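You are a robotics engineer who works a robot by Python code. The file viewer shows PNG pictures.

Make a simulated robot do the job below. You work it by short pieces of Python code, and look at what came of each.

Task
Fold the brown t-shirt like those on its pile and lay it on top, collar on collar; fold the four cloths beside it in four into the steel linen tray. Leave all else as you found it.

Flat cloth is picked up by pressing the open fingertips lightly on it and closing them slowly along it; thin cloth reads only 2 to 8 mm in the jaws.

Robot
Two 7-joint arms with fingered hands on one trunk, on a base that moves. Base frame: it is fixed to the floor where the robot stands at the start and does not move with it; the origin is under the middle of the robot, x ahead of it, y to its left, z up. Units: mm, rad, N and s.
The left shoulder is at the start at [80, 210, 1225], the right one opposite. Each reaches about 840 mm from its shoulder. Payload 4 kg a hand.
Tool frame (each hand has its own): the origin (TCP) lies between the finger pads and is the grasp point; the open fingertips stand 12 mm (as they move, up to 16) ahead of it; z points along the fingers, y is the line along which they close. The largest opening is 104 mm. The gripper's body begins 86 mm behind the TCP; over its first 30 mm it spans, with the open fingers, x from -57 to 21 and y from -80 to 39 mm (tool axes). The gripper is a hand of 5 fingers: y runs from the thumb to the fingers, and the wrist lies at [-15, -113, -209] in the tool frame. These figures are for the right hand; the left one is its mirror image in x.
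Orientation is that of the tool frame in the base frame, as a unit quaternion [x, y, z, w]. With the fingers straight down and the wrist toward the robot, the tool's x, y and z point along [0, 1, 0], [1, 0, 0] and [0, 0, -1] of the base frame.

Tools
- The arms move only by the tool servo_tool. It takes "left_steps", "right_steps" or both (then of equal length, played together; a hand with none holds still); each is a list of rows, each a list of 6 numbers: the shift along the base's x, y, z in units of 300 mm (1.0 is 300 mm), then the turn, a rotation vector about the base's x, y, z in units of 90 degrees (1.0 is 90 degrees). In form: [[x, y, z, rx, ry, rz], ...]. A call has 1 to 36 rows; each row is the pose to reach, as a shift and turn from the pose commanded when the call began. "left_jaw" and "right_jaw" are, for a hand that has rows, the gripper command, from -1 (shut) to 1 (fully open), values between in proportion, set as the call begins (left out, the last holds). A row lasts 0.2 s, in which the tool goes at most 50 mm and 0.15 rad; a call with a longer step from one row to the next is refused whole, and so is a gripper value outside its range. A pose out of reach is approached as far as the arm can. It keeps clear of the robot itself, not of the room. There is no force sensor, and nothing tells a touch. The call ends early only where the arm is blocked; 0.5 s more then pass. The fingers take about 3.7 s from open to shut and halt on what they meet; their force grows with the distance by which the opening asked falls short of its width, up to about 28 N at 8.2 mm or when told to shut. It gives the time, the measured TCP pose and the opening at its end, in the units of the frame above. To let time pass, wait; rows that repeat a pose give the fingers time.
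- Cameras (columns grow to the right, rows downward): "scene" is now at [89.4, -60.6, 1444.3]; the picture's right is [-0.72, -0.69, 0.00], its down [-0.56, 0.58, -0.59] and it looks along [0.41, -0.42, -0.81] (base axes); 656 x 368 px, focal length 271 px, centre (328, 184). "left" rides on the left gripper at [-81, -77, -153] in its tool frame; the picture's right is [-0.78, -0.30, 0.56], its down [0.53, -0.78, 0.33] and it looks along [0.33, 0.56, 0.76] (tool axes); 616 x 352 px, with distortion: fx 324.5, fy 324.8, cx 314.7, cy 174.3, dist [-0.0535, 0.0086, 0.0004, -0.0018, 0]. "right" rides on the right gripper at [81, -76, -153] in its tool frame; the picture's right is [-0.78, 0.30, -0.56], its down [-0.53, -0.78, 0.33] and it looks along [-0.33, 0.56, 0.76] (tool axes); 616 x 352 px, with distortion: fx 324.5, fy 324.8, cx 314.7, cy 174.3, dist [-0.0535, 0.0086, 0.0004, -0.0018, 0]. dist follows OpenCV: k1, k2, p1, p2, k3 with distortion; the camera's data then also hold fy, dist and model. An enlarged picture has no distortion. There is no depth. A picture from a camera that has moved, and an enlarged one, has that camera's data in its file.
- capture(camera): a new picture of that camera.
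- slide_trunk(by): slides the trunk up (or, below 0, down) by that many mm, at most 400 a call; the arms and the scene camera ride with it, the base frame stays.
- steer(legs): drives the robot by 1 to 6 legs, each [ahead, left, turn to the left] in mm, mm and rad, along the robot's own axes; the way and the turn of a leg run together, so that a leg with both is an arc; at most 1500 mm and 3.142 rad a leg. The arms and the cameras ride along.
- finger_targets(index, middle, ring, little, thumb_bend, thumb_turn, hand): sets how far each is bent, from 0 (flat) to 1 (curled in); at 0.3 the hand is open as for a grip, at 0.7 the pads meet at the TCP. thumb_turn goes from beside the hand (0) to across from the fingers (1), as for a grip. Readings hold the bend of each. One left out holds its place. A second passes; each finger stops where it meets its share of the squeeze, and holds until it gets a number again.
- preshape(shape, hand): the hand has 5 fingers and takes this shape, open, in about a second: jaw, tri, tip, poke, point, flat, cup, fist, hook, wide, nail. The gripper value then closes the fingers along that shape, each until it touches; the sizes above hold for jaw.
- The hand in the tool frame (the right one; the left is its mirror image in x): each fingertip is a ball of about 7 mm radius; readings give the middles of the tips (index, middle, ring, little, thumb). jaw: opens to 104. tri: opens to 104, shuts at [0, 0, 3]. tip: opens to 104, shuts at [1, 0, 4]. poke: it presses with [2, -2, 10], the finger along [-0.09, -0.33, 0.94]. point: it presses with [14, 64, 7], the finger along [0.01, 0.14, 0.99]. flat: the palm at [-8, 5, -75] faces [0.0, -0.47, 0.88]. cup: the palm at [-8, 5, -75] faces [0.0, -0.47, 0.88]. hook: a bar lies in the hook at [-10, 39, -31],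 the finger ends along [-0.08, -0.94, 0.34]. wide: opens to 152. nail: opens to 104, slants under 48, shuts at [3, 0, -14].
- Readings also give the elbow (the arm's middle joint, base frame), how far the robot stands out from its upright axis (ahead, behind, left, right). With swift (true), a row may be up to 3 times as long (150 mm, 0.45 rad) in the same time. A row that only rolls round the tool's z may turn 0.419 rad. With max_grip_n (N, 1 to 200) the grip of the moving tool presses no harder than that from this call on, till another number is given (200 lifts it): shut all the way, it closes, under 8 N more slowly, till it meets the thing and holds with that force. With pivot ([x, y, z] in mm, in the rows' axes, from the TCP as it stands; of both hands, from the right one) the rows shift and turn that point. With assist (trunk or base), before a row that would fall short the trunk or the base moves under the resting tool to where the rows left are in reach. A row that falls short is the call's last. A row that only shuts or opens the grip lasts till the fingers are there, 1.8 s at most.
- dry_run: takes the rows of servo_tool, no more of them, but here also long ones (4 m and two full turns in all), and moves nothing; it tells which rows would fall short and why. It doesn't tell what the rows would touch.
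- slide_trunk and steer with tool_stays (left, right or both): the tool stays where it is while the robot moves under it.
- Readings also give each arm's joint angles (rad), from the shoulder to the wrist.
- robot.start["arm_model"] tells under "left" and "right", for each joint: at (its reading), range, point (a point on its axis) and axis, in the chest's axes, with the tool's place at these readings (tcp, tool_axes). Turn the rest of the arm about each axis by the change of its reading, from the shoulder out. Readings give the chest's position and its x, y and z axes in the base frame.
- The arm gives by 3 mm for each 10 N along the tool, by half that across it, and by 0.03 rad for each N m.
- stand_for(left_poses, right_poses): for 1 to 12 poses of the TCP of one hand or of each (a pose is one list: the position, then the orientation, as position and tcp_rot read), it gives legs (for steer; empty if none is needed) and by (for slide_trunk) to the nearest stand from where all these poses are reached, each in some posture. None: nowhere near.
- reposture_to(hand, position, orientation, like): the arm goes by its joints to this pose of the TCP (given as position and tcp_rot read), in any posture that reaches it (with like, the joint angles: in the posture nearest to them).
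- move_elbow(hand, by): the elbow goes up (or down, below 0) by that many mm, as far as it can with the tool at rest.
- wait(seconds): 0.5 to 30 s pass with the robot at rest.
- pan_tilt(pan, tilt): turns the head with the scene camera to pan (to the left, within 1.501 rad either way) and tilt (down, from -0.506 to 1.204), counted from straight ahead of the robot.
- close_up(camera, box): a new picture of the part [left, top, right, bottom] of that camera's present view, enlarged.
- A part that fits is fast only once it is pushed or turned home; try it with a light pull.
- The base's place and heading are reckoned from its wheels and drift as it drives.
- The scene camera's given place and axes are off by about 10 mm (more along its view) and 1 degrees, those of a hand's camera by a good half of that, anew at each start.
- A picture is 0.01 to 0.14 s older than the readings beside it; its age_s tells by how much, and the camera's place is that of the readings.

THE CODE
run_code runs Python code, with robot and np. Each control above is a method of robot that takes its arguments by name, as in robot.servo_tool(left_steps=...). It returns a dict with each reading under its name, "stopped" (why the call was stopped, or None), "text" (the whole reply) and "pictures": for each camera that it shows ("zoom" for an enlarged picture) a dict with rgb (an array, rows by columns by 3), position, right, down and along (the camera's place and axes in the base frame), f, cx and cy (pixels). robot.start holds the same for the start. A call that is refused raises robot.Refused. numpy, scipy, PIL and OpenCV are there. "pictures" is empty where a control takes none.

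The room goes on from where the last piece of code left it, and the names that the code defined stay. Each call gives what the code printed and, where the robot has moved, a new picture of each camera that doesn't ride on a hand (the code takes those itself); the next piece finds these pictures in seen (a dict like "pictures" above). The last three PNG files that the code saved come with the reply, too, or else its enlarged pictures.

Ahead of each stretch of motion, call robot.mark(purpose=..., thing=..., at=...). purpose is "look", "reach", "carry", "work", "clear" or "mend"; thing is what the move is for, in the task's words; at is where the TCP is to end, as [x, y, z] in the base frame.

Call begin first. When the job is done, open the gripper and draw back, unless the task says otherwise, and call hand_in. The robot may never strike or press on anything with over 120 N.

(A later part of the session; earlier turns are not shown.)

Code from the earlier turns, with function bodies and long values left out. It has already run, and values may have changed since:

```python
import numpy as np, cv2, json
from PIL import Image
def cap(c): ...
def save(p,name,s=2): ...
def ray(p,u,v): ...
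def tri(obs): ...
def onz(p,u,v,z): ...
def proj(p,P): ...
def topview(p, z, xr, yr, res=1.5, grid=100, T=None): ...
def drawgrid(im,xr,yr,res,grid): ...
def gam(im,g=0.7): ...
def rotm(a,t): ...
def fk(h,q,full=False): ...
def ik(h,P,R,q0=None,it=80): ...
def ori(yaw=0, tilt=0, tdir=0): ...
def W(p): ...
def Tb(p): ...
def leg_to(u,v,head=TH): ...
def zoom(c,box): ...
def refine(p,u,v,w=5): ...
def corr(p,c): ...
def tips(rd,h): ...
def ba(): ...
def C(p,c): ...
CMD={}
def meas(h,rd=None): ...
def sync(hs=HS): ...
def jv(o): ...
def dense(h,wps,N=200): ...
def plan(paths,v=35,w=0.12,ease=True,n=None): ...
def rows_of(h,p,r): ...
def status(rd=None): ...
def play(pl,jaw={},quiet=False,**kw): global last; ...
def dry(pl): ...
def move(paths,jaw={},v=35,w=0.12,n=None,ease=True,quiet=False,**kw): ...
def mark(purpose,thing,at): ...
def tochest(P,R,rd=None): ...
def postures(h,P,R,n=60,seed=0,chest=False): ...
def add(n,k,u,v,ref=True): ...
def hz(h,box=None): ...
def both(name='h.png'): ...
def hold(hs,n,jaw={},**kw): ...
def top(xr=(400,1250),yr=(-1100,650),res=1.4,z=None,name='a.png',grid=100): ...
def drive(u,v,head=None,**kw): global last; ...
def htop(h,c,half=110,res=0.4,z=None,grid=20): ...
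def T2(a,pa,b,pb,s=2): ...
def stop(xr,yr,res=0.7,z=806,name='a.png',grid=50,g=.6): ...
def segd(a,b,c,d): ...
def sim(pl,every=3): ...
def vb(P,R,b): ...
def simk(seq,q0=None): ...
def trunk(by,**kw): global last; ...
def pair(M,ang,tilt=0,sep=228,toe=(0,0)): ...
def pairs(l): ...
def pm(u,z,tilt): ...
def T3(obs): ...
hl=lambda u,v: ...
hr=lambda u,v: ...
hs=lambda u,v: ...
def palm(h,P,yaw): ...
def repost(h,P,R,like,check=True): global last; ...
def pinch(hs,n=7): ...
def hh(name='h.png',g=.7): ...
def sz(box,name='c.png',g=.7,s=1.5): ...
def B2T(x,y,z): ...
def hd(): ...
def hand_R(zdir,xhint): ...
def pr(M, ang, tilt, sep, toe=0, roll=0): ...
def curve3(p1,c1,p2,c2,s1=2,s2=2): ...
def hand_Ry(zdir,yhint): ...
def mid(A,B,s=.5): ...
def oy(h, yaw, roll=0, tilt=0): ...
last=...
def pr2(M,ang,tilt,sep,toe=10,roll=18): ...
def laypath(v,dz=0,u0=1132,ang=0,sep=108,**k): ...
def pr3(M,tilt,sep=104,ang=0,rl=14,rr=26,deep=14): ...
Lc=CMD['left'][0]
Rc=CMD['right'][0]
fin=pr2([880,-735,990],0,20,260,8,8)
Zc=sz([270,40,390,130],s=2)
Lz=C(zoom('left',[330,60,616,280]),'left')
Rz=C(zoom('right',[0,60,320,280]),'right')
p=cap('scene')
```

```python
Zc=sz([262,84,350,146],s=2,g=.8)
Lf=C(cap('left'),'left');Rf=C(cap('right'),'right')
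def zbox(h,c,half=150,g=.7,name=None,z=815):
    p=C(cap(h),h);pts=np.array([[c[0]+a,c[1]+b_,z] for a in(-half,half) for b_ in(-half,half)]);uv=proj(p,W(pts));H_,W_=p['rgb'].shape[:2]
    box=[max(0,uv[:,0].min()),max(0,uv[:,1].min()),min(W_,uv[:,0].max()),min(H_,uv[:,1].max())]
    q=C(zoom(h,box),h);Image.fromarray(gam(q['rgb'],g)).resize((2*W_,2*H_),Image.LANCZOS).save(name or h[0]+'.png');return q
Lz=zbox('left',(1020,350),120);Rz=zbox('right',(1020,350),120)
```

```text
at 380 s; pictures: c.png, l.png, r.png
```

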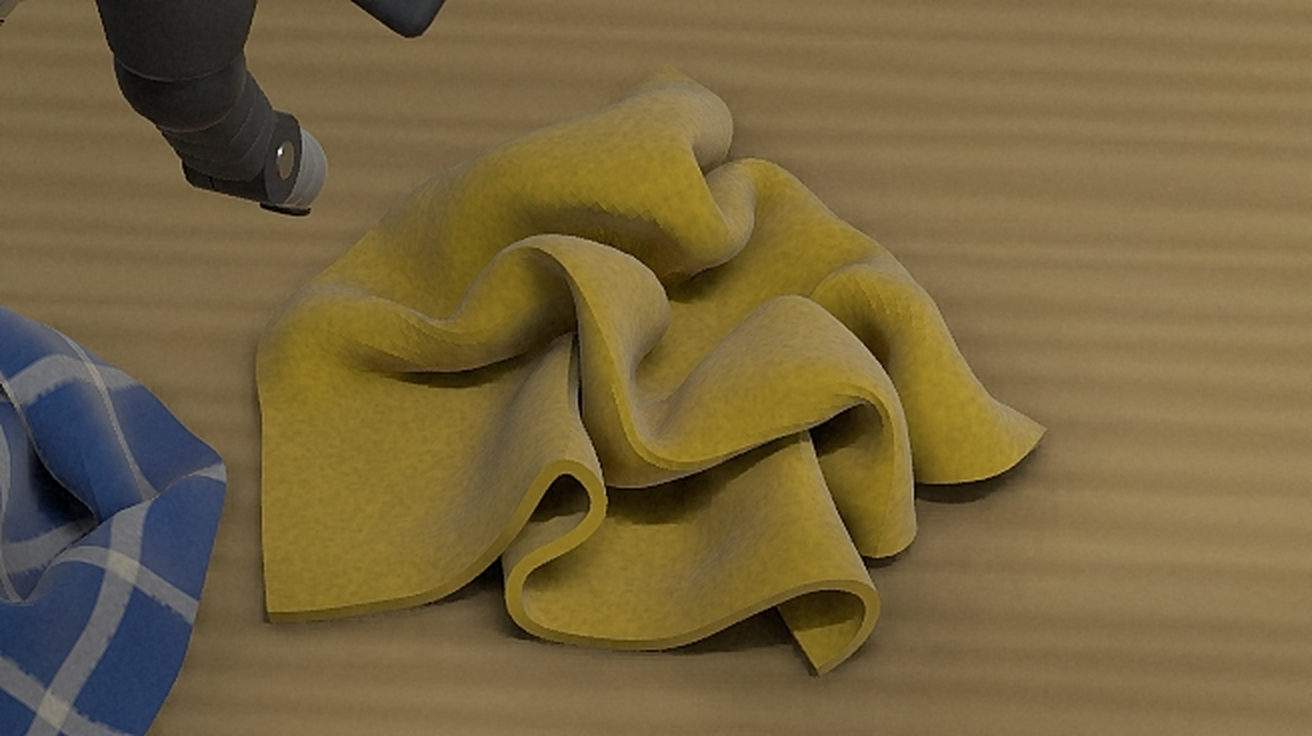

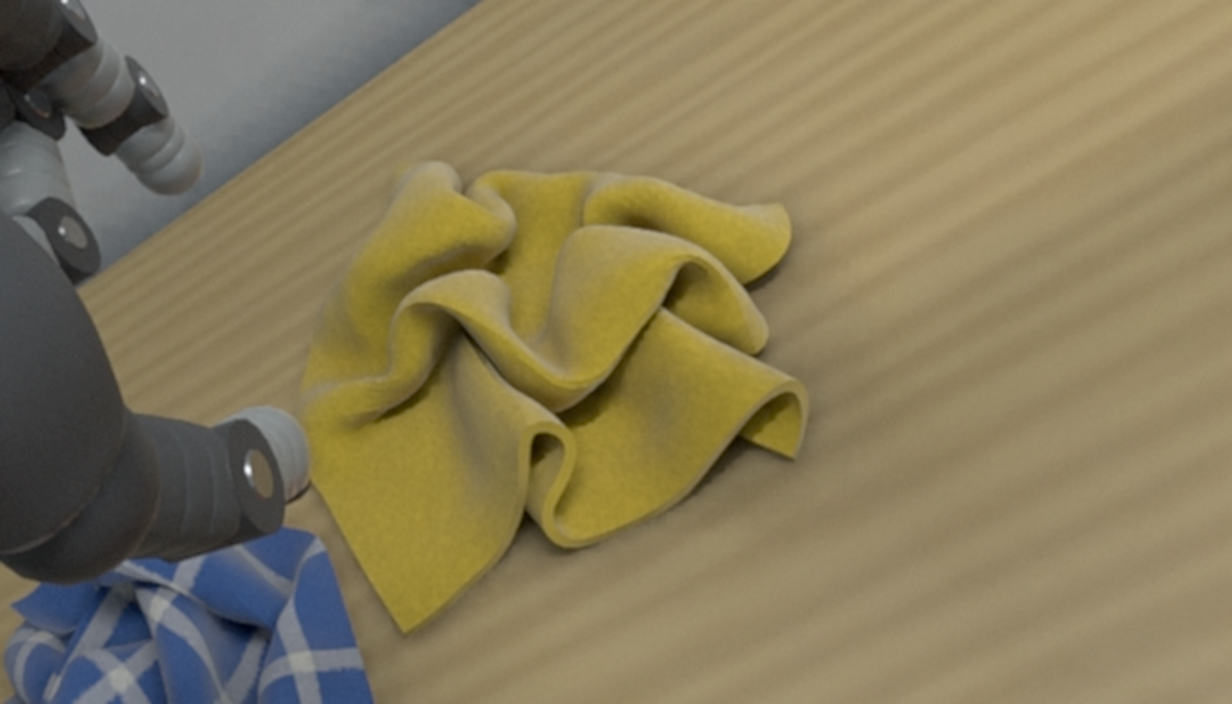

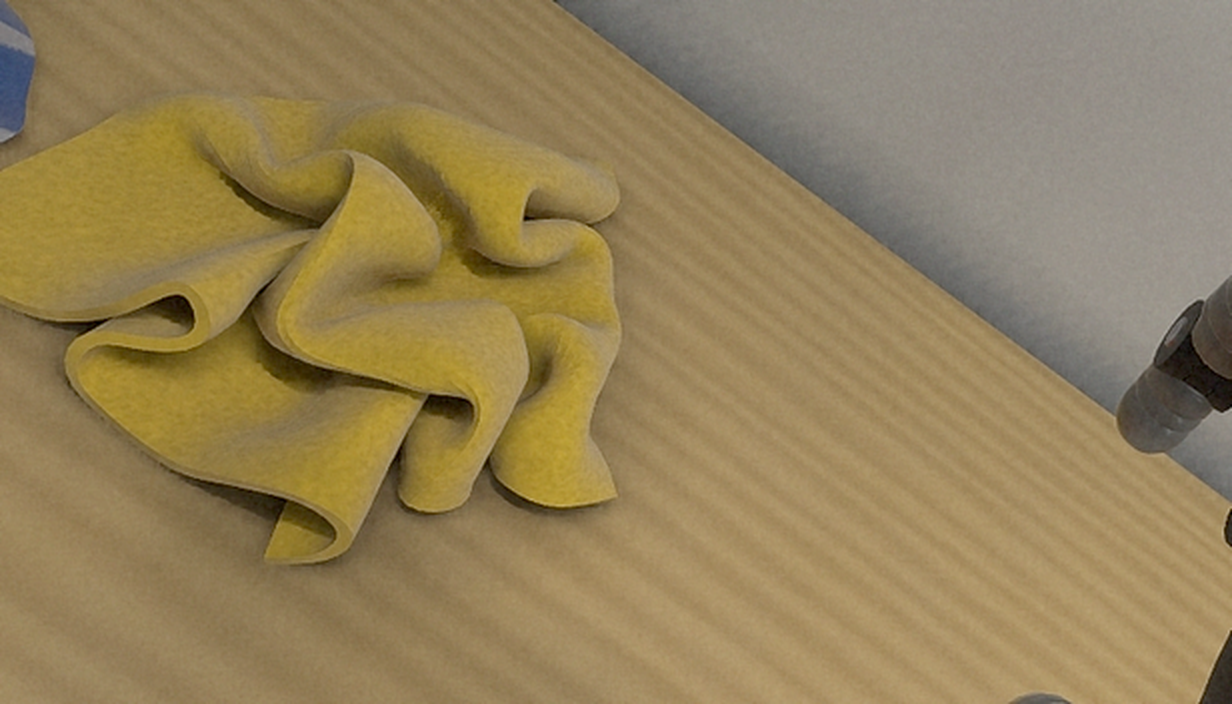

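```python
print('L corner',T3([(Zc,268/2,616/2),(Lz,404/2,630/2)]))
print('R corner',T3([(Zc,820/2,672/2),(Lz,795/2,457/2),(Rz,266/2,560/2)]))
print('roll right',T3([(Zc,875/2,605/2),(Lz,805/2,405/2),(Rz,345/2,545/2)]))
print('roll top',T3([(Zc,825/2,583/2),(Lz,780/2,385/2),(Rz,305/2,500/2)]))
print('roll back',T3([(Zc,808/2,433/2),(Lz,663/2,310/2),(Rz,425/2,400/2)]))
print('loop top',T3([(Zc,565/2,465/2),(Lz,545/2,428/2),(Rz,185/2,290/2)]))
print('far R corner',T3([(Zc,1046/2,430/2),(Rz,615/2,497/2)]))
for x,y in [(262,400),(420,603),(650,642),(720,625)]: print(Tb(onz(Zc,x/2,y/2,805)).round(0))
b=(240,257,1.6,1255)
def fd(ang): return np.array([np.cos(np.radians(ang)),np.sin(np.radians(ang)),0])
for S,a1 in [((700,220),-45),((700,220),-55)]:
    S=np.r_[S,0];f=fd(a1);print(S,a1)
    simk([(b,pr2(S-70*f+[0,0,1110],a1,15,250,15,5)),(b,pr2(S+20*f+[0,0,1000],a1,10,250,15,5)),(b,pr2(S+110*f+[0,0,915],a1,10,250,15,5)),(b,pr2(S-60*f+[0,0,830],a1,20,250,15,5)),(b,pr2(S+[0,0,900],0,0,220,10,10)),(b,pr2(S+[0,0,860],a1+90,0,130)),(b,pr2(S+[0,0,813],a1+90,0,104))])
```

```text
L corner (array([927.5, 459.9, 791.2]), [0.1, 0.1])
R corner (array([903.3, 305.3, 803.3]), [2.0, 0.9, 2.8])
roll right (array([913.9, 291.1, 815.2]), [1.5, 3.7, 2.9])
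roll top (array([906.3, 300.4, 838.9]), [4.0, 3.0, 3.3])
roll back (array([963. , 309.3, 829.6]), [0.2, 2.3, 2.3])
loop top (array([932.8, 370.1, 850.2]), [2.3, 2.7, 3.6])
far R corner (array([993.8, 245.2, 802.1]), [2.0, 2.0])
[996. 468. 805.]
[921. 415. 805.]
[909. 351. 805.]
[915. 332. 805.]
[700 220   0] -45
(240, 257, 1.6, 1255)  l [ 502.   87. -145.] e0/0.00 elb[ 278.  239. -223.] q4 1.70 q6 -1.86 | r [ 320.  -85. -145.] e0/0.00 elb[  69.  -46. -252.] q4 2.28 q6 -1.97 | gap 93 4 4
(240, 257, 1.6, 1255)  l [ 563.   22. -255.] e0/0.00 elb[ 269.  215. -233.] q4 1.34 q6 -1.52 | r [ 382. -150. -255.] e0/0.00 elb[  67. -175. -298.] q4 2.28 q6 -1.77 | gap 112 4 4
(240, 257, 1.6, 1255)  l [ 625.  -44. -340.] e0/0.00 elb[ 294.  183. -208.] q4 0.82 q6 -1.15 | r [ 444. -216. -340.] e0/0.00 elb[  53. -235. -298.] q4 2.04 q6 -1.39 | gap 112 4 4
(240, 257, 1.6, 1255)  l [ 508.   80. -425.] e0/0.00 elb[ 141.  222. -294.] q4 1.32 q6 -1.24 | r [ 327.  -92. -425.] e0/0.00 elb[  73. -298. -287.] q4 1.80 q6 -1.75 | gap 112 4 4
(240, 257, 1.6, 1255)  l [ 462.   60. -355.] e0/0.00 elb[ 111.  212. -299.] q4 1.85 q6 -1.36 | r [ 456. -160. -355.] e1/0.00 elb[ 101. -363. -256.] q4 1.92 q6 -1.20 | gap 82 4 4
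(240, 257, 1.6, 1255)  l [ 414.   -3. -395.] e0/0.00 elb[  90.  215. -300.] q4 1.76 q6 -1.46 | r [ 503.  -97. -395.] e154/0.44 elb[  95. -340. -270.] q4 1.48 q6 -1.17 | gap 49 4 4
(240, 257, 1.6, 1255)  l [ 423.  -12. -442.] e0/0.00 elb[  90.  215. -300.] q4 1.60 q6 -1.33 | r [ 495.  -88. -442.] e154/0.43 elb[  86. -308. -283.] q4 1.40 q6 -1.16 | gap 24 4 4
[700 220   0] -55
(240, 257, 1.6, 1255)  l [ 525.   77. -145.] e0/0.00 elb[ 299.  241. -201.] q4 1.48 q6 -1.86 | r [ 316.  -60. -145.] e0/0.00 elb[  52.  -25. -236.] q4 2.10 q6 -1.98 | gap 84 4 4
(240, 257, 1.6, 1255)  l [ 574.    2. -255.] e0/0.00 elb[ 293.  210. -210.] q4 1.15 q6 -1.54 | r [ 365. -135. -255.] e0/0.00 elb[  60. -145. -293.] q4 2.21 q6 -1.85 | gap 112 4 4
(240, 257, 1.6, 1255)  l [ 624.  -73. -340.] e0/0.00 elb[ 316.  168. -179.] q4 0.60 q6 -1.18 | r [ 415. -210. -340.] e0/0.00 elb[  58. -262. -295.] q4 2.07 q6 -1.60 | gap 112 4 4
(240, 257, 1.6, 1255)  l [ 530.   69. -425.] e0/0.00 elb[ 190.  229. -278.] q4 1.10 q6 -1.34 | r [ 321.  -69. -425.] e0/0.00 elb[  75. -244. -298.] q4 1.66 q6 -1.89 | gap 90 1 4
(240, 257, 1.6, 1255)  l [ 462.   60. -355.] e0/0.00 elb[ 111.  211. -299.] q4 1.85 q6 -1.36 | r [ 456. -160. -355.] e1/0.00 elb[ 101. -363. -256.] q4 1.92 q6 -1.20 | gap 74 4 4
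(240, 257, 1.6, 1255)  l [ 423.    4. -395.] e0/0.00 elb[  75.  220. -301.] q4 1.80 q6 -1.31 | r [ 495. -104. -395.] e121/0.31 elb[ 112. -400. -229.] q4 1.54 q6 -1.36 | gap 50 4 4
(240, 257, 1.6, 1255)  l [ 430.   -6. -442.] e0/0.00 elb[  75.  220. -301.] q4 1.64 q6 -1.17 | r [ 487.  -93. -442.] e121/0.31 elb[ 103. -368. -253.] q4 1.45 q6 -1.30 | gap 24 4 4
at 380 s; pictures: none, as the robot has not moved
```

```python
for S,a1,b2 in [((690,40),-45,(250,-120,0,1255)),((690,40),-50,(250,-100,0,1255))]:
    S=np.r_[S,0];f=fd(a1);print(S,a1)
    simk([(b,pr2([800,200,1150],0,20,250,15,5)),(b,pr2(S-70*f+[0,0,1110],a1,15,250,15,5)),(b,pr2(S+20*f+[0,0,1000],a1,10,250,15,5)),(b,pr2(S+110*f+[0,0,915],a1,15,250,15,5)),(b,pr2(S-60*f+[0,0,830],a1,20,250,15,5)),(b,pr2([720,200,930],0,0,260,10,10)),(b2,pr2(S+[0,0,860],a1+90,0,130)),(b2,pr2(S+[0,0,813],a1+90,0,104))])
```

```text
[690  40   0] -45
(240, 257, 1.6, 1255)  l [ 562.   52. -105.] e0/0.00 elb[ 286.  186. -216.] q4 1.82 q6 -1.65 | r [ 555. -198. -105.] e0/0.00 elb[ 286. -155. -210.] q4 1.90 q6 -1.79 | gap 112 4 4
(240, 257, 1.6, 1255)  l [ 486.  -93. -145.] e0/0.00 elb[ 283.  161. -214.] q4 1.63 q6 -1.61 | r [ 305. -265. -145.] e33/0.09 elb[ 215.  -47. -213.] q4 2.55 q6 -1.99 | gap 93 4 4
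(240, 257, 1.6, 1255)  l [ 548. -158. -255.] e0/0.00 elb[ 284.  139. -207.] q4 1.13 q6 -1.26 | r [ 367. -330. -255.] e32/0.08 elb[ 157.  -28. -227.] q4 2.41 q6 -1.43 | gap 76 0 0
(240, 257, 1.6, 1255)  l [ 610. -224. -340.] e0/0.00 elb[ 301.   96. -166.] q4 0.46 q6 -0.77 | r [ 429. -395. -340.] e0/0.00 elb[ 157.  -67. -253.] q4 2.01 q6 -1.05 | gap 110 0 0
(240, 257, 1.6, 1255)  l [ 493. -100. -425.] e0/0.00 elb[ 155.  195. -290.] q4 1.26 q6 -0.85 | r [ 312. -272. -425.] e38/0.10 elb[  -1.   29. -165.] q4 2.06 q6 -0.36 | gap 44 0 0
(240, 257, 1.6, 1255)  l [ 482.   60. -325.] e0/0.00 elb[ 143.  198. -293.] q4 1.82 q6 -1.45 | r [ 475. -200. -325.] e24/0.06 elb[ 163. -106. -269.] q4 1.88 q6 -1.62 | gap 100 4 4
(250, -120, 0, 1255)  l [ 394.  206. -395.] e0/0.00 elb[ -34.  220. -279.] q4 2.08 q6 -1.09 | r [ 486.  114. -395.] e0/0.00 elb[ 187.  -48. -229.] q4 1.10 q6 -1.38 | gap 50 4 4
(250, -120, 0, 1255)  l [ 403.  197. -442.] e0/0.00 elb[ -33.  221. -279.] q4 1.92 q6 -0.94 | r [ 477.  123. -442.] e0/0.00 elb[ 178.  -55. -238.] q4 1.00 q6 -1.25 | gap 24 4 4
[690  40   0] -50
(240, 257, 1.6, 1255)  l [ 562.   52. -105.] e0/0.00 elb[ 286.  186. -216.] q4 1.82 q6 -1.65 | r [ 555. -198. -105.] e0/0.00 elb[ 286. -155. -210.] q4 1.90 q6 -1.79 | gap 112 4 4
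(240, 257, 1.6, 1255)  l [ 498.  -97. -145.] e0/0.00 elb[ 292.  161. -205.] q4 1.53 q6 -1.61 | r [ 302. -252. -145.] e27/0.07 elb[ 176.  -56. -239.] q4 2.55 q6 -1.99 | gap 88 4 4
(240, 257, 1.6, 1255)  l [ 554. -168. -255.] e0/0.00 elb[ 294.  133. -194.] q4 1.02 q6 -1.26 | r [ 358. -323. -255.] e27/0.07 elb[ 109.  -46. -250.] q4 2.44 q6 -1.41 | gap 112 4 4
(240, 257, 1.6, 1255)  l [ 610. -238. -340.] e0/0.00 elb[ 312.   80. -136.] q4 0.24 q6 -0.76 | r [ 414. -393. -340.] e0/0.00 elb[ 107.  -85. -272.] q4 2.05 q6 -1.01 | gap 112 4 4
(240, 257, 1.6, 1255)  l [ 504. -105. -425.] e0/0.00 elb[ 176.  187. -283.] q4 1.16 q6 -0.91 | r [ 309. -260. -425.] e32/0.08 elb[  -2.   42. -145.] q4 2.04 q6 -0.25 | gap 50 0 0
(240, 257, 1.6, 1255)  l [ 482.   60. -325.] e0/0.00 elb[ 143.  197. -293.] q4 1.82 q6 -1.45 | r [ 475. -200. -325.] e19/0.05 elb[ 169.  -93. -262.] q4 1.88 q6 -1.62 | gap 96 4 4
(250, -100, 0, 1255)  l [ 398.  190. -395.] e0/0.00 elb[ -29.  223. -281.] q4 2.07 q6 -1.08 | r [ 482.   90. -395.] e0/0.00 elb[ 171.  -46. -235.] q4 1.22 q6 -1.40 | gap 50 4 4
(250, -100, 0, 1255)  l [ 407.  180. -442.] e0/0.00 elb[ -28.  224. -281.] q4 1.91 q6 -0.93 | r [ 473.  100. -442.] e0/0.00 elb[ 161.  -53. -243.] q4 1.12 q6 -1.26 | gap 24 4 4
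at 380 s; pictures: none, as the robot has not moved
```

```python
cL=Tb(onz(Zc,268/2,612/2,804.5));e1=Tb(onz(Zc,420/2,600/2,805));e2=Tb(onz(Zc,262/2,420/2,805));print(cL.round(0),e1.round(0),e2.round(0))
PL=np.array([cL[0]+27,cL[1]-17,809.5]);OL=oy('left',0,0,1)
RW=oy('right',25,25,10)
pl=plan({'left':[([930,425,900],OL),(PL+[0,0,28],OL)],'right':[([790,60,1010],mid(CMD['right'][1],RW,.6)),([740,20,980],RW)]},v=32)
r=dry(pl);sim(pl,20)
if 'every row is in reach' in r['text']:
    mark('reach','yellow cloth',PL);play(pl,{'left':29,'right':36})
    Image.fromarray(htop('left',PL,80,0.25,z=804.5)).save('a.png');print(Tb(tips(last,'left')).round(0)[[0,4]])
```

```text
[918. 456. 804.] [922. 415. 805.] [988. 467. 805.]
10 rows: every row is in reach
left fingertips at the last pose, as now bent (base frame): [[1070.0, 25.0, 833.0], [1042.0, 47.0, 885.0], [1045.0, 63.0, 894.0], [1049.0, 75.0, 900.0], [1014.0, 49.0, 834.0]]
right fingertips at the last pose, as now bent (base frame): [[720.0, -264.0, 981.0], [682.0, -295.0, 1019.0], [678.0, -314.0, 1017.0], [678.0, -328.0, 1018.0], [660.0, -267.0, 972.0]]
0  l [ 858.  394. 1049.] e0/0.00 elb[ 235.  212. -256.] q4 1.68 q6 -1.32 | r [ 856.  129. 1058.] e0/0.00 elb[ 232. -140. -249.] q4 1.72 q6 -1.38 | gap 123 4 4
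9  l [945. 439. 838.] e0/0.00 elb[ 285.  211. -218.] q4 0.71 q6 -0.87 | r [740.  20. 980.] e0/0.00 elb[ 225. -199. -262.] q4 1.61 q6 -1.92 | gap 309 4 3
left [945.2 441.4 837.6] err [0.5 2.1 0.1] [-0.009  0.004 -0.007] open 27.9 elbow [ 525.  473. 1036.] q [-0.    0.82 -0.09  0.72  0.05 -0.88  0.04]
right [739.7  23.2 979.9] err [-0.3  3.2 -0.1] [ 0.004  0.01  -0.002] open 36.8 elbow [473.  60. 992.] q [ 0.02  0.55  0.69  1.62  0.61 -1.92 -0.68]
t 382.5 base [240. 257.] 1.6 chest z 1255.0 stopped None
[[966. 441. 834.]
 [922. 442. 835.]]
at 382 s; pictures: scene, a.png
```

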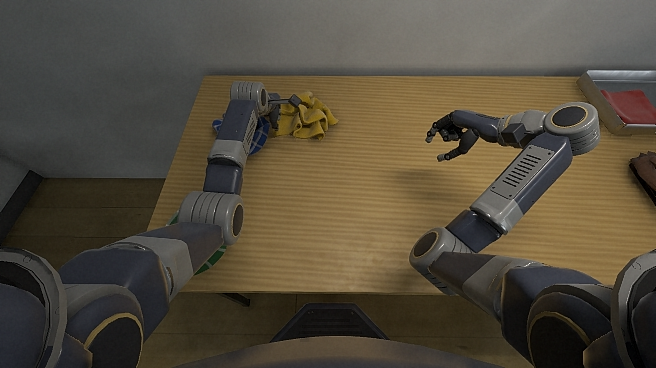

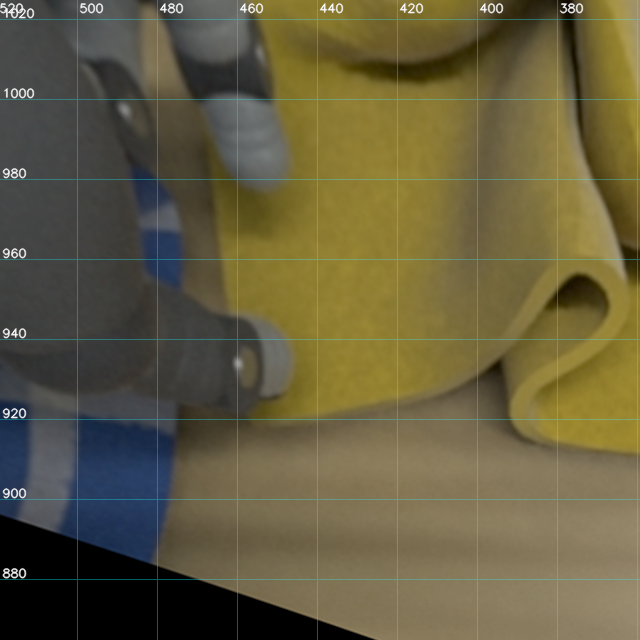

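```python
PL=np.array([949.,440,810.5])
move({'left':[PL]},v=10);print(Tb(tips(last,'left')).round(1)[[0,4]])
pinch(['left'],7)
mark('work','yellow cloth',[760,330,1235])
move({'left':[PL+[-6,0,35]]},v=15)
Image.fromarray(hz('left')).save('a.png')
```

```text
left [950.5 441.6 814.1] err [1.5 1.6 3.6] [-0.008 -0.001 -0.007] open 28.3 elbow [ 531.  472. 1042.] q [-0.01  0.85 -0.09  0.59  0.05 -0.77  0.04]
right [739.5  23.2 980.2] err [-0.5  3.2  0.2] [ 0.001  0.009 -0.   ] open 36.8 elbow [473.  60. 992.] q [ 0.02  0.55  0.69  1.62  0.61 -1.92 -0.68]
t 383.7 base [240. 257.] 1.6 chest z 1255.1 stopped None
[[970.3 441.  810.4]
 [927.1 441.6 810.3]]
left tips [-1.0, 6.2, 6.1] [8.9, -4.0, -51.2] [-0.2, -7.2, 4.5]
left [943.9 442.1 845.5] err [0.9 2.1 0. ] [-0.007  0.003 -0.007] open 0.0 elbow [ 525.  474. 1035.] q [ 0.    0.82 -0.09  0.75  0.05 -0.91  0.04]
right [740.3  23.3 980. ] err [0.3 3.3 0. ] [ 0.001  0.01  -0.   ] open 36.8 elbow [473.  60. 992.] q [ 0.02  0.55  0.69  1.62  0.61 -1.92 -0.68]
t 386.8 base [240. 257.] 1.6 chest z 1255.0 stopped None
at 387 s; pictures: scene, a.png
```

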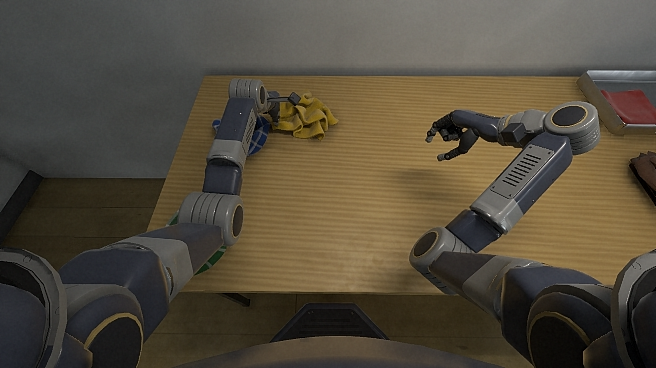

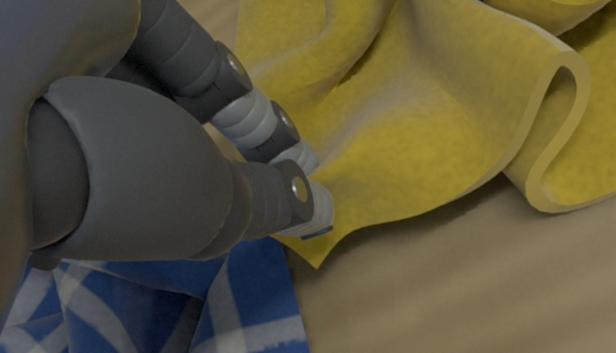

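```python
pl=plan({'left':[([935,400,950],oy('left',-5,0,15)),([880,350,1100],oy('left',-10,0,38)),([800,320,1225],oy('left',-12,0,58))]},v=34)
r=dry(pl);sim(pl,20)
if 'every row is in reach' in r['text']:
    play(pl);hold(['left'],3,quiet=True)
    Zc=sz([200,0,400,170],s=2,g=.7);hh()
```

```text
15 rows: every row is in reach
left fingertips at the last pose, as now bent (base frame): [[869.0, -22.0, 1230.0], [826.0, 20.0, 1255.0], [830.0, 37.0, 1256.0], [832.0, 50.0, 1258.0], [863.0, -17.0, 1217.0]]
0  l [943. 435. 858.] e0/0.00 elb[ 279.  210. -223.] q4 0.81 q6 -0.92 | r [740.  20. 980.] e0/0.00 elb[ 224. -201. -262.] q4 1.61 q6 -1.92 | gap 304 4 3
14  l [ 800.  320. 1225.] e0/0.00 elb[ 196.  193. -276.] q4 2.10 q6 -0.92 | r [740.  20. 980.] e0/0.00 elb[ 224. -201. -262.] q4 1.61 q6 -1.92 | gap 256 4 0
left [ 801.3  321.5 1225.6] err [1.3 1.5 0.6] [ 0.005  0.003 -0.004] open 0.0 elbow [438. 451. 979.] q [-0.18  0.48 -0.17  2.1  -0.13 -0.93  0.14]
right [740.2  23.1 979.9] err [ 0.2  3.1 -0.1] [ 0.001  0.009 -0.   ] open 36.8 elbow [473.  60. 992.] q [ 0.02  0.55  0.69  1.62  0.61 -1.92 -0.68]
t 390.3 base [240. 257.] 1.6 chest z 1255.0 stopped None
at 392 s; pictures: scene, c.png, h.png
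```

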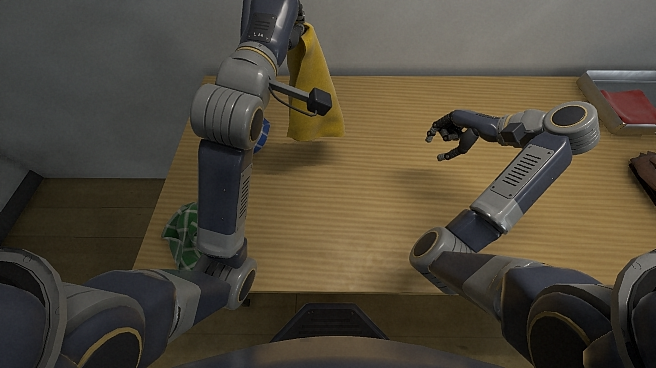

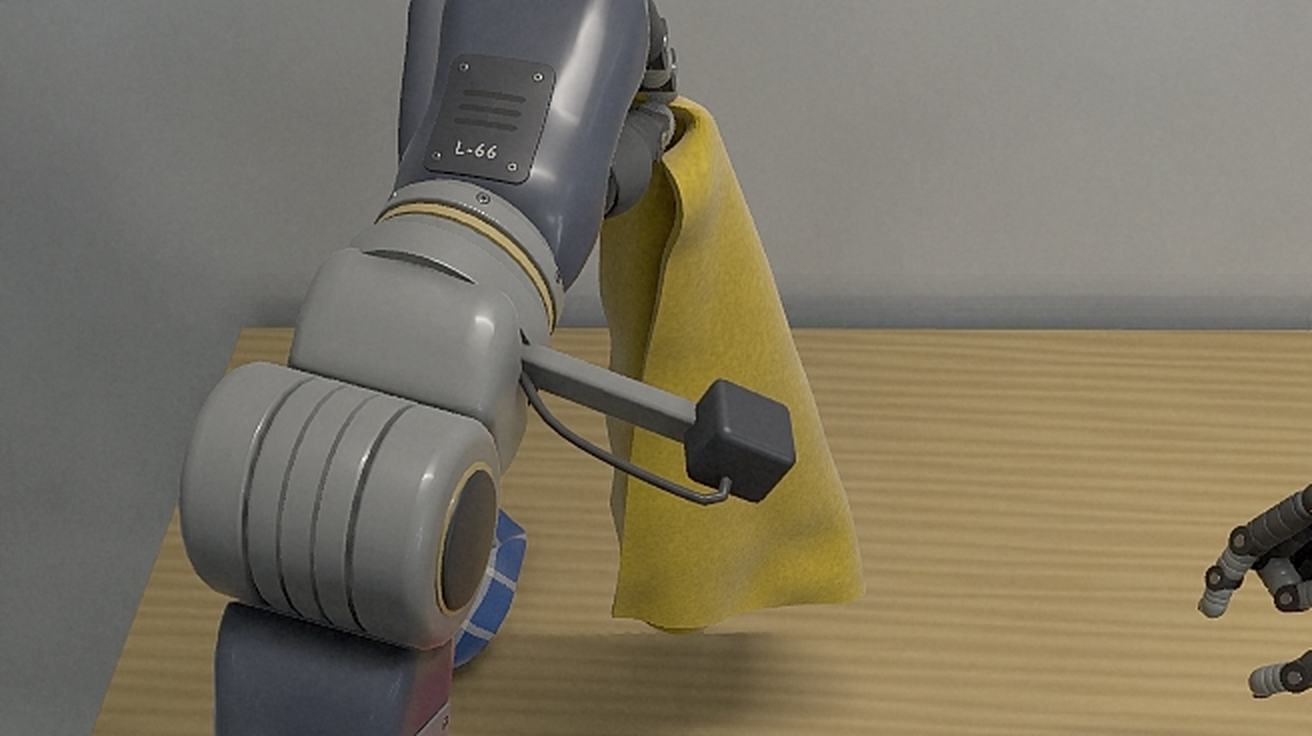

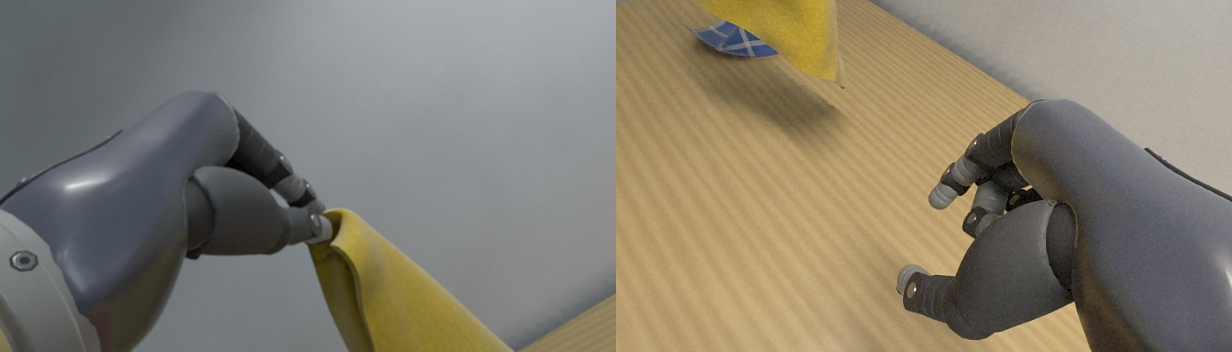

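```python
OL2=oy('left',20,0,55)@rotm([0,0,1],np.radians(55));print(OL2.round(2))
GR=hand_Ry([0.8,0.42,-0.42],[0.45,-0.89,0]);print(GR.round(2))
pl=plan({'left':[([810,250,1215],OL2)],'right':[([700,130,960],GR)]},v=30,w=.13)
r=dry(pl);sim(pl,3)
```

```text
[[ 0.25  0.59  0.77]
 [ 0.7  -0.66  0.28]
 [ 0.67  0.47 -0.57]]
[[ 0.38  0.46  0.8 ]
 [ 0.19 -0.89  0.42]
 [ 0.91 -0.01 -0.42]]
15 rows: every row is in reach
left fingertips at the last pose, as now bent (base frame): [[850.0, -92.0, 1216.0], [801.0, -76.0, 1255.0], [802.0, -64.0, 1268.0], [804.0, -57.0, 1279.0], [846.0, -81.0, 1211.0]]
right fingertips at the last pose, as now bent (base frame): [[702.0, -175.0, 958.0], [650.0, -150.0, 971.0], [636.0, -148.0, 960.0], [625.0, -147.0, 953.0], [697.0, -124.0, 959.0]]
0  l [ 800.  318. 1225.] e0/0.00 elb[ 198.  191. -275.] q4 2.10 q6 -0.93 | r [739.  23. 979.] e0/0.00 elb[ 217. -197. -266.] q4 1.64 q6 -1.89 | gap 257 4 0
3  l [ 802.  303. 1223.] e0/0.00 elb[ 217.  186. -266.] q4 2.06 q6 -1.04 | r [730.  46. 975.] e0/0.00 elb[ 143. -179. -292.] q4 1.83 q6 -1.59 | gap 217 4 4
6  l [ 805.  288. 1220.] e0/0.00 elb[ 236.  179. -254.] q4 2.02 q6 -1.14 | r [721.  71. 971.] e0/0.00 elb[  22. -222. -295.] q4 2.00 q6 -0.99 | gap 172 4 4
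9  l [ 807.  272. 1218.] e0/0.00 elb[ 254.  170. -240.] q4 1.96 q6 -1.24 | r [713.  96. 966.] e0/0.00 elb[ -43. -243. -273.] q4 2.09 q6 -0.54 | gap 132 4 4
12  l [ 809.  256. 1216.] e0/0.00 elb[ 270.  161. -226.] q4 1.88 q6 -1.33 | r [704. 120. 962.] e0/0.00 elb[ -69. -175. -260.] q4 2.08 q6 -0.47 | gap 98 4 4
14  l [ 810.  250. 1215.] e0/0.00 elb[ 276.  157. -220.] q4 1.85 q6 -1.36 | r [700. 130. 960.] e0/0.00 elb[ -74. -138. -249.] q4 2.05 q6 -0.49 | gap 89 4 4
at 394 s; pictures: scene
```

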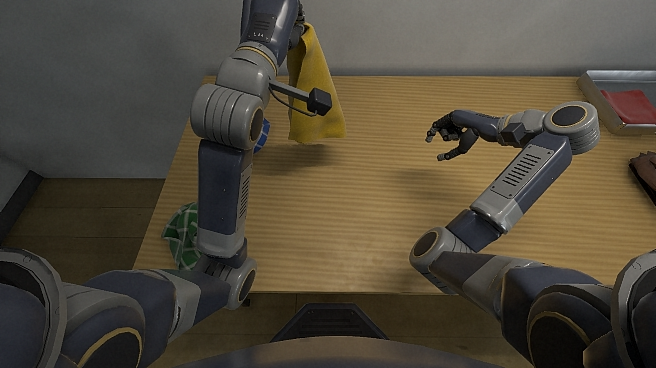

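```python
pl=plan({'left':[([890,240,1215],OL2)]},v=30,w=.13)
r=dry(pl)
if 'every row is in reach' in r['text']:
    play(pl);Zc=sz([230,0,430,170],s=2,g=.7);hh()
```

```text
8 rows: every row is in reach
left fingertips at the last pose, as now bent (base frame): [[920.0, -133.0, 1216.0], [870.0, -116.0, 1255.0], [872.0, -105.0, 1268.0], [874.0, -98.0, 1279.0], [916.0, -121.0, 1211.0]]
left [ 891.1  241.9 1215. ] err [1.1 1.9 0. ] [ 0.004  0.003 -0.008] open 0.0 elbow [ 544.  420. 1062.] q [-0.26  0.93 -0.4   1.56 -0.25 -1.16 -0.28]
right [740.   22.8 979.9] err [ 0.   2.8 -0.1] [ 0.001  0.009 -0.   ] open 36.8 elbow [473.  60. 992.] q [ 0.02  0.55  0.69  1.62  0.61 -1.92 -0.68]
t 397.8 base [240. 257.] 1.6 chest z 1255.0 stopped None
at 398 s; pictures: scene, c.png, h.png
```

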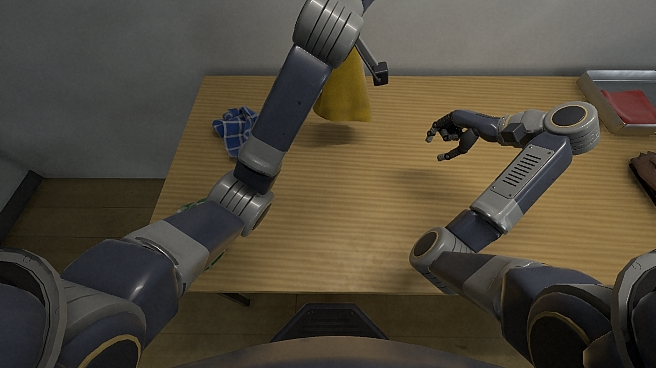

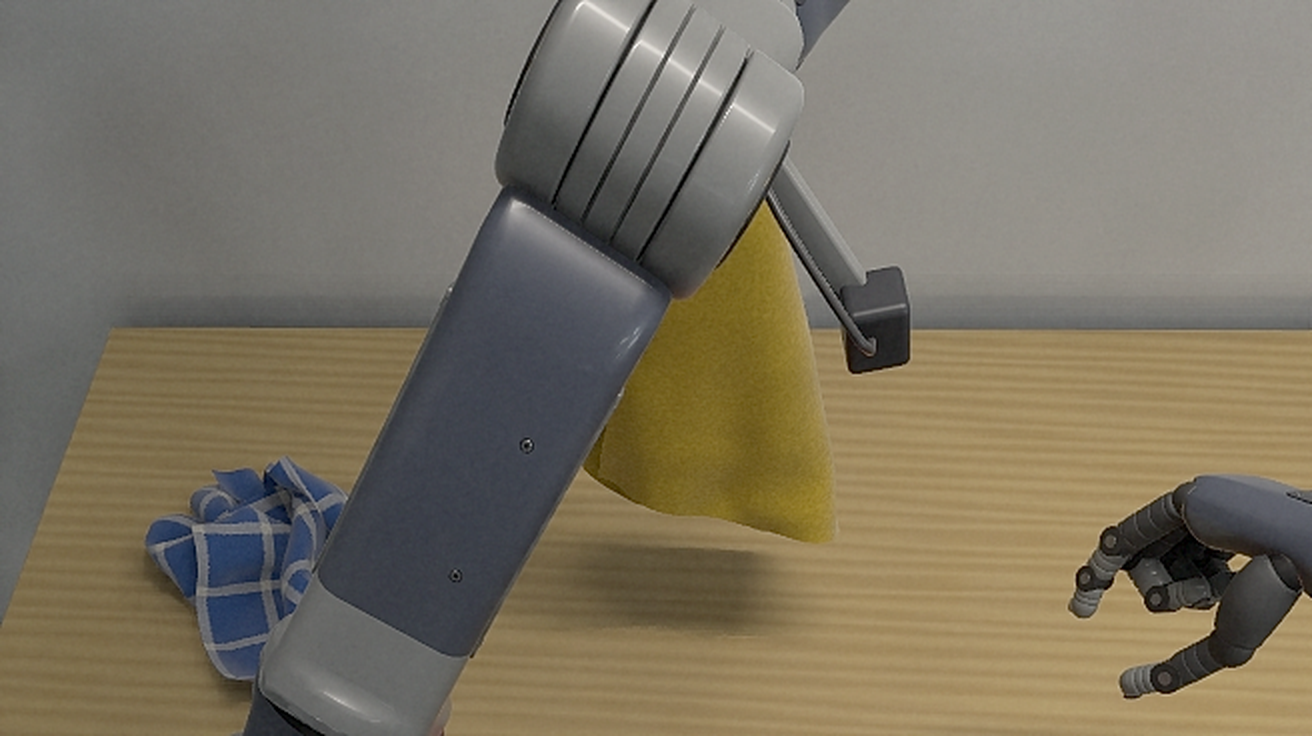

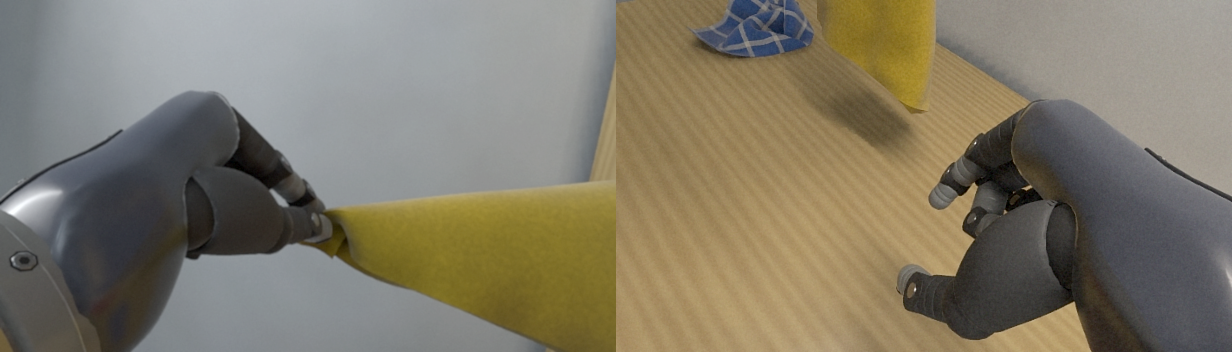

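```python
OL3=oy('left',8,0,62)@rotm([0,0,1],np.radians(-68));print(OL3.round(2))
pl=plan({'left':[([880,290,1218],oy('left',12,0,58)),([870,330,1220],OL3)]},v=30,w=.14)
r=dry(pl);sim(pl,5)
if 'every row is in reach' in r['text']:
    mark('mend','yellow cloth',[870,330,1220])
    play(pl);Zc=sz([210,0,410,170],s=2,g=.7);hh()
```

```text
[[-0.48  0.05  0.87]
 [ 0.31  0.94  0.12]
 [-0.82  0.33 -0.47]]
17 rows: every row is in reach
left fingertips at the last pose, as now bent (base frame): [[939.0, -29.0, 1222.0], [877.0, -18.0, 1240.0], [865.0, -12.0, 1229.0], [857.0, -5.0, 1221.0], [933.0, -40.0, 1217.0]]
0  l [ 889.  243. 1215.] e0/0.00 elb[ 298.  157. -197.] q4 1.56 q6 -1.14 | r [740.  20. 980.] e0/0.00 elb[ 224. -201. -262.] q4 1.61 q6 -1.92 | gap 182 4 4
5  l [ 882.  281. 1217.] e0/0.00 elb[ 256.  146. -234.] q4 1.63 q6 -1.03 | r [740.  20. 980.] e0/0.00 elb[ 224. -201. -262.] q4 1.61 q6 -1.92 | gap 181 4 4
10  l [ 876.  309. 1219.] e0/0.00 elb[ 248.  117. -229.] q4 1.52 q6 -1.25 | r [740.  20. 980.] e0/0.00 elb[ 224. -201. -262.] q4 1.61 q6 -1.92 | gap 192 1 0
15  l [ 870.  329. 1220.] e0/0.00 elb[ 261.   80. -199.] q4 1.37 q6 -1.55 | r [740.  20. 980.] e0/0.00 elb[ 224. -201. -262.] q4 1.61 q6 -1.92 | gap 178 1 0
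16  l [ 870.  330. 1220.] e0/0.00 elb[ 262.   77. -196.] q4 1.36 q6 -1.57 | r [740.  20. 980.] e0/0.00 elb[ 224. -201. -262.] q4 1.61 q6 -1.92 | gap 177 1 0
!! time: 403.1
left_position: [926.9, -67.4, 1218.0]
left_tcp_rot: [0.611, 0.623, 0.256, 0.415]
left_opening: 0.0
left_shape: tip
left_bend: [0.75, 1.0, 1.0, 1.0, 0.7, 1.0]
left_fingertips: [[-4.1, -10.0, -2.5], [9.4, 0.0, -59.5], [24.9, -5.0, -66.5], [37.3, -4.6, -71.0], [6.7, 8.0, -1.4]]
left_joint angles: [-0.473, 0.731, -0.206, 1.581, -1.089, -1.131, 1.011]
left_elbow: [602.0, 168.0, 1019.0]
right_position: [690.4, -268.2, 979.9]
right_tcp_rot: [0.663, 0.712, 0.21, -0.1]
right_opening: 36.8
right_shape: tip
right_bend: [0.56, 0.93, 0.95, 0.96, 0.55, 1.0]
right_fingertips: [[-0.6, 24.7, 4.4], [-9.0, -4.1, -47.1], [-25.0, -6.7, -55.2], [-36.1, -9.3, -62.2], [0.0, -26.6, 2.8]]
right_joint angles: [0.021, 0.553, 0.689, 1.621, 0.611, -1.92, -0.684]
right_elbow: [459.0, -130.0, 992.0]
left joints allow a turn about the tool's z of: [4.538, -2.443]
trunk travel left (down, up): [-630.0, 210.0]
robot x, y, heading: [321.7, 142.7, -0.373]
stands out: [650.0, 270.0, 300.0, 460.0]
chest position: [327.1, 137.1, 1255.0]
chest axes: [[0.9293, -0.3694, -0.0027], [0.3694, 0.9293, 0.0007], [0.0023, -0.0017, 1.0]]
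head pan, tilt: [0.0, 1.051]
stopped in row 11 (left hand): the arm was blocked; the commanded pose is now the measured one
left [ 879.6  300.1 1218. ] err [  9.6 -29.9  -2. ] [ 0.799  0.187 -0.433] open 0.0 elbow [ 489.  390. 1019.] q [-0.47  0.73 -0.21  1.58 -1.09 -1.13  1.01]
right [740.3  22.9 979.9] err [ 0.3  2.9 -0.1] [ 0.001  0.009 -0.   ] open 36.8 elbow [473.  60. 992.] q [ 0.02  0.55  0.69  1.62  0.61 -1.92 -0.68]
t 403.1 base [240. 257.] 1.6 chest z 1255.0 stopped stopped in row 11 (left hand): the arm was blocked; the commanded pose is now the measured one
Traceback (most recent call last):
  File "code153", line 6, in <module>
    play(pl);Zc=sz([210,0,410,170],s=2,g=.7);hh()
    ~~~~^^^^
  File "code12", line 55, in play
    print('!!',last['text']);status();raise RuntimeError('stopped/short')
                                      ^^^^^^^^^^^^^^^^^^^^^^^^^^^^^^^^^^^
RuntimeError: stopped/short
at 403 s; pictures: scene
```

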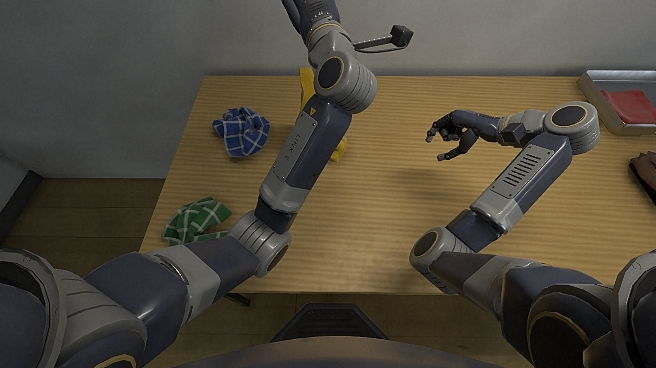

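```python
CMD['left']=meas('left')
hh();Zc=sz([250,40,400,180],s=2,g=.7);Rz=zbox('right',(930,290),200)
```

```text
at 406 s; pictures: h.png, c.png, r.png
```

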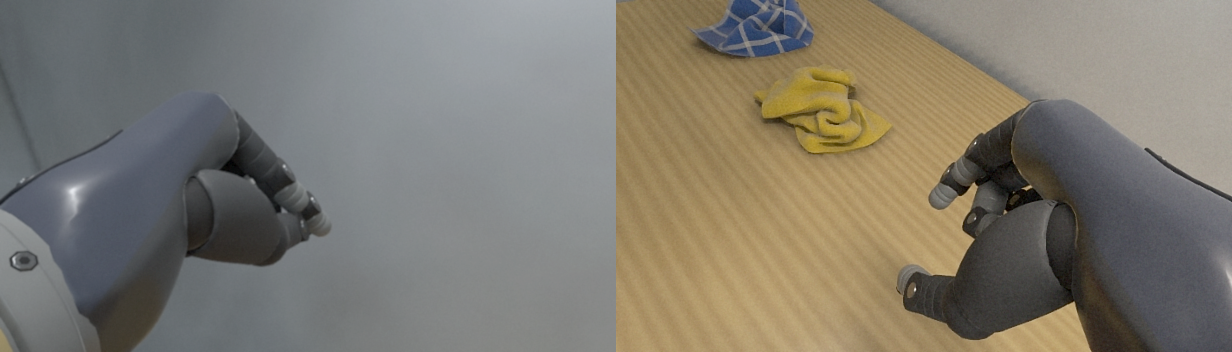

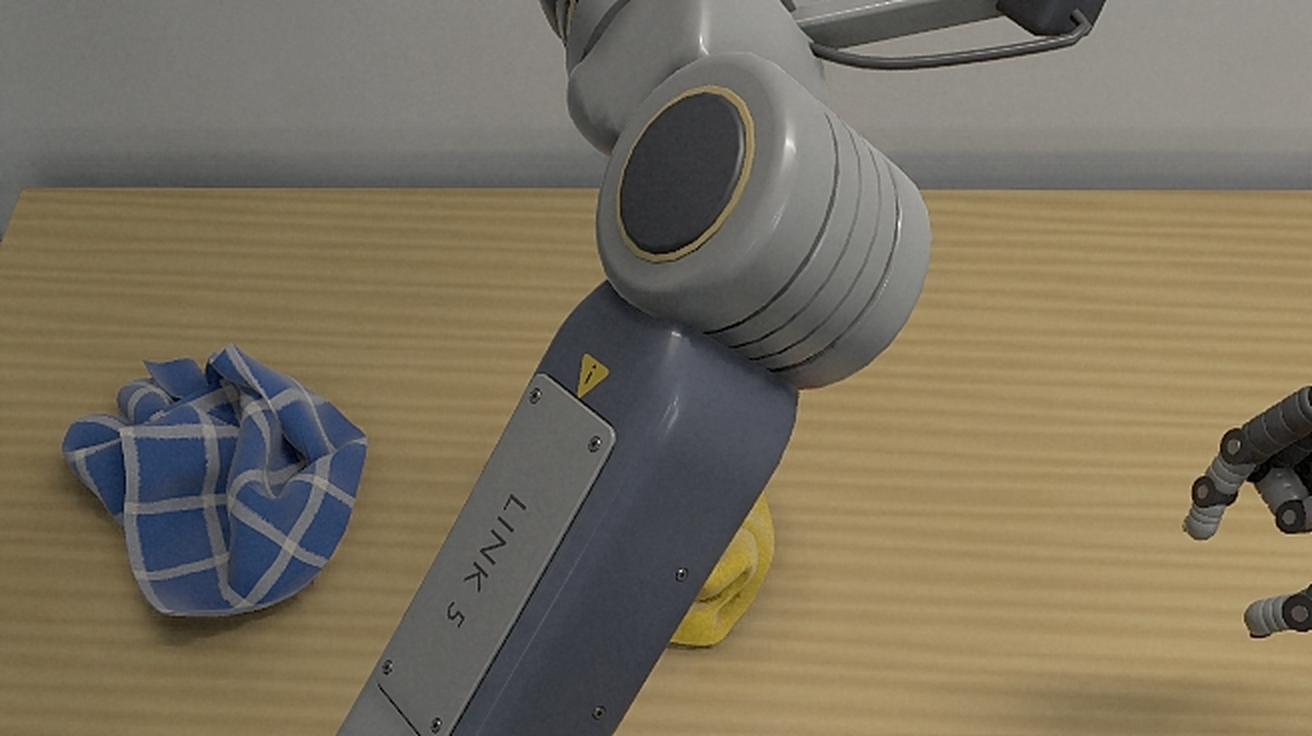

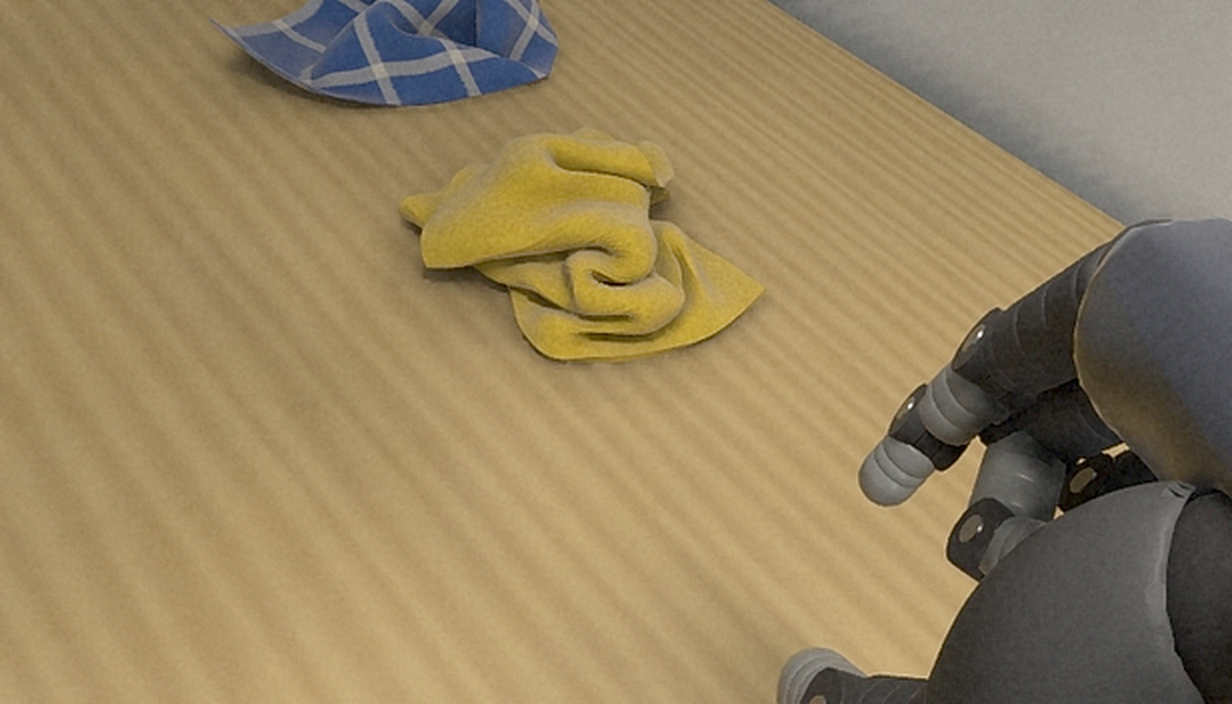

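```python
mark('mend','yellow cloth',[780,440,990])
last=robot.preshape(shape='tri',hand='left');print(last['left_fingertips'])
pl=plan({'left':[([780,440,990],oy('left',-12,5,15))]},v=34,w=.13)
r=dry(pl);sim(pl,20)
if 'every row is in reach' in r['text']:
    play(pl,{'left':34});print(last['left_fingertips'])
    Zc=sz([272,105,372,175],s=2,g=.8);Lz=zbox('left',(870,290),120);Rz=zbox('right',(870,290),120)
```

```text
[[-7.9, 54.6, 4.9], [8.8, 51.7, 3.5], [24.9, -7.2, -55.9], [35.3, -8.3, -61.9], [0.3, -57.7, 2.2]]
10 rows: every row is in reach
left fingertips at the last pose, as now bent (base frame): [[929.0, 64.0, 1001.0], [936.0, 79.0, 999.0], [889.0, 138.0, 1040.0], [894.0, 148.0, 1045.0], [845.0, 132.0, 973.0]]
0  l [ 875.  307. 1207.] e0/0.00 elb[ 240.  136. -242.] q4 1.62 q6 -1.12 | r [740.  20. 980.] e0/0.00 elb[ 224. -201. -262.] q4 1.61 q6 -1.92 | gap 200 4 4
9  l [780. 440. 990.] e0/0.00 elb[ 159.  218. -289.] q4 1.87 q6 -1.36 | r [740.  20. 980.] e0/0.00 elb[ 224. -201. -262.] q4 1.61 q6 -1.92 | gap 320 0 0
left [779.  440.9 989.7] err [-1.   0.9 -0.3] [-0.001 -0.002 -0.003] open 33.3 elbow [398. 475. 965.] q [ 0.09  0.33  0.02  1.88  0.35 -1.36 -0.25]
right [740.1  23.4 980.1] err [0.1 3.4 0.1] [ 0.001  0.009 -0.   ] open 36.8 elbow [473.  60. 992.] q [ 0.02  0.55  0.69  1.62  0.61 -1.92 -0.68]
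t 409.4 base [240. 257.] 1.6 chest z 1255.0 stopped None
[[-9.5, 24.2, 4.7], [9.3, 23.9, 4.5], [24.9, -7.2, -55.9], [35.3, -8.3, -61.9], [0.8, -25.0, 3.4]]
at 409 s; pictures: scene, c.png, l.png, r.png
```

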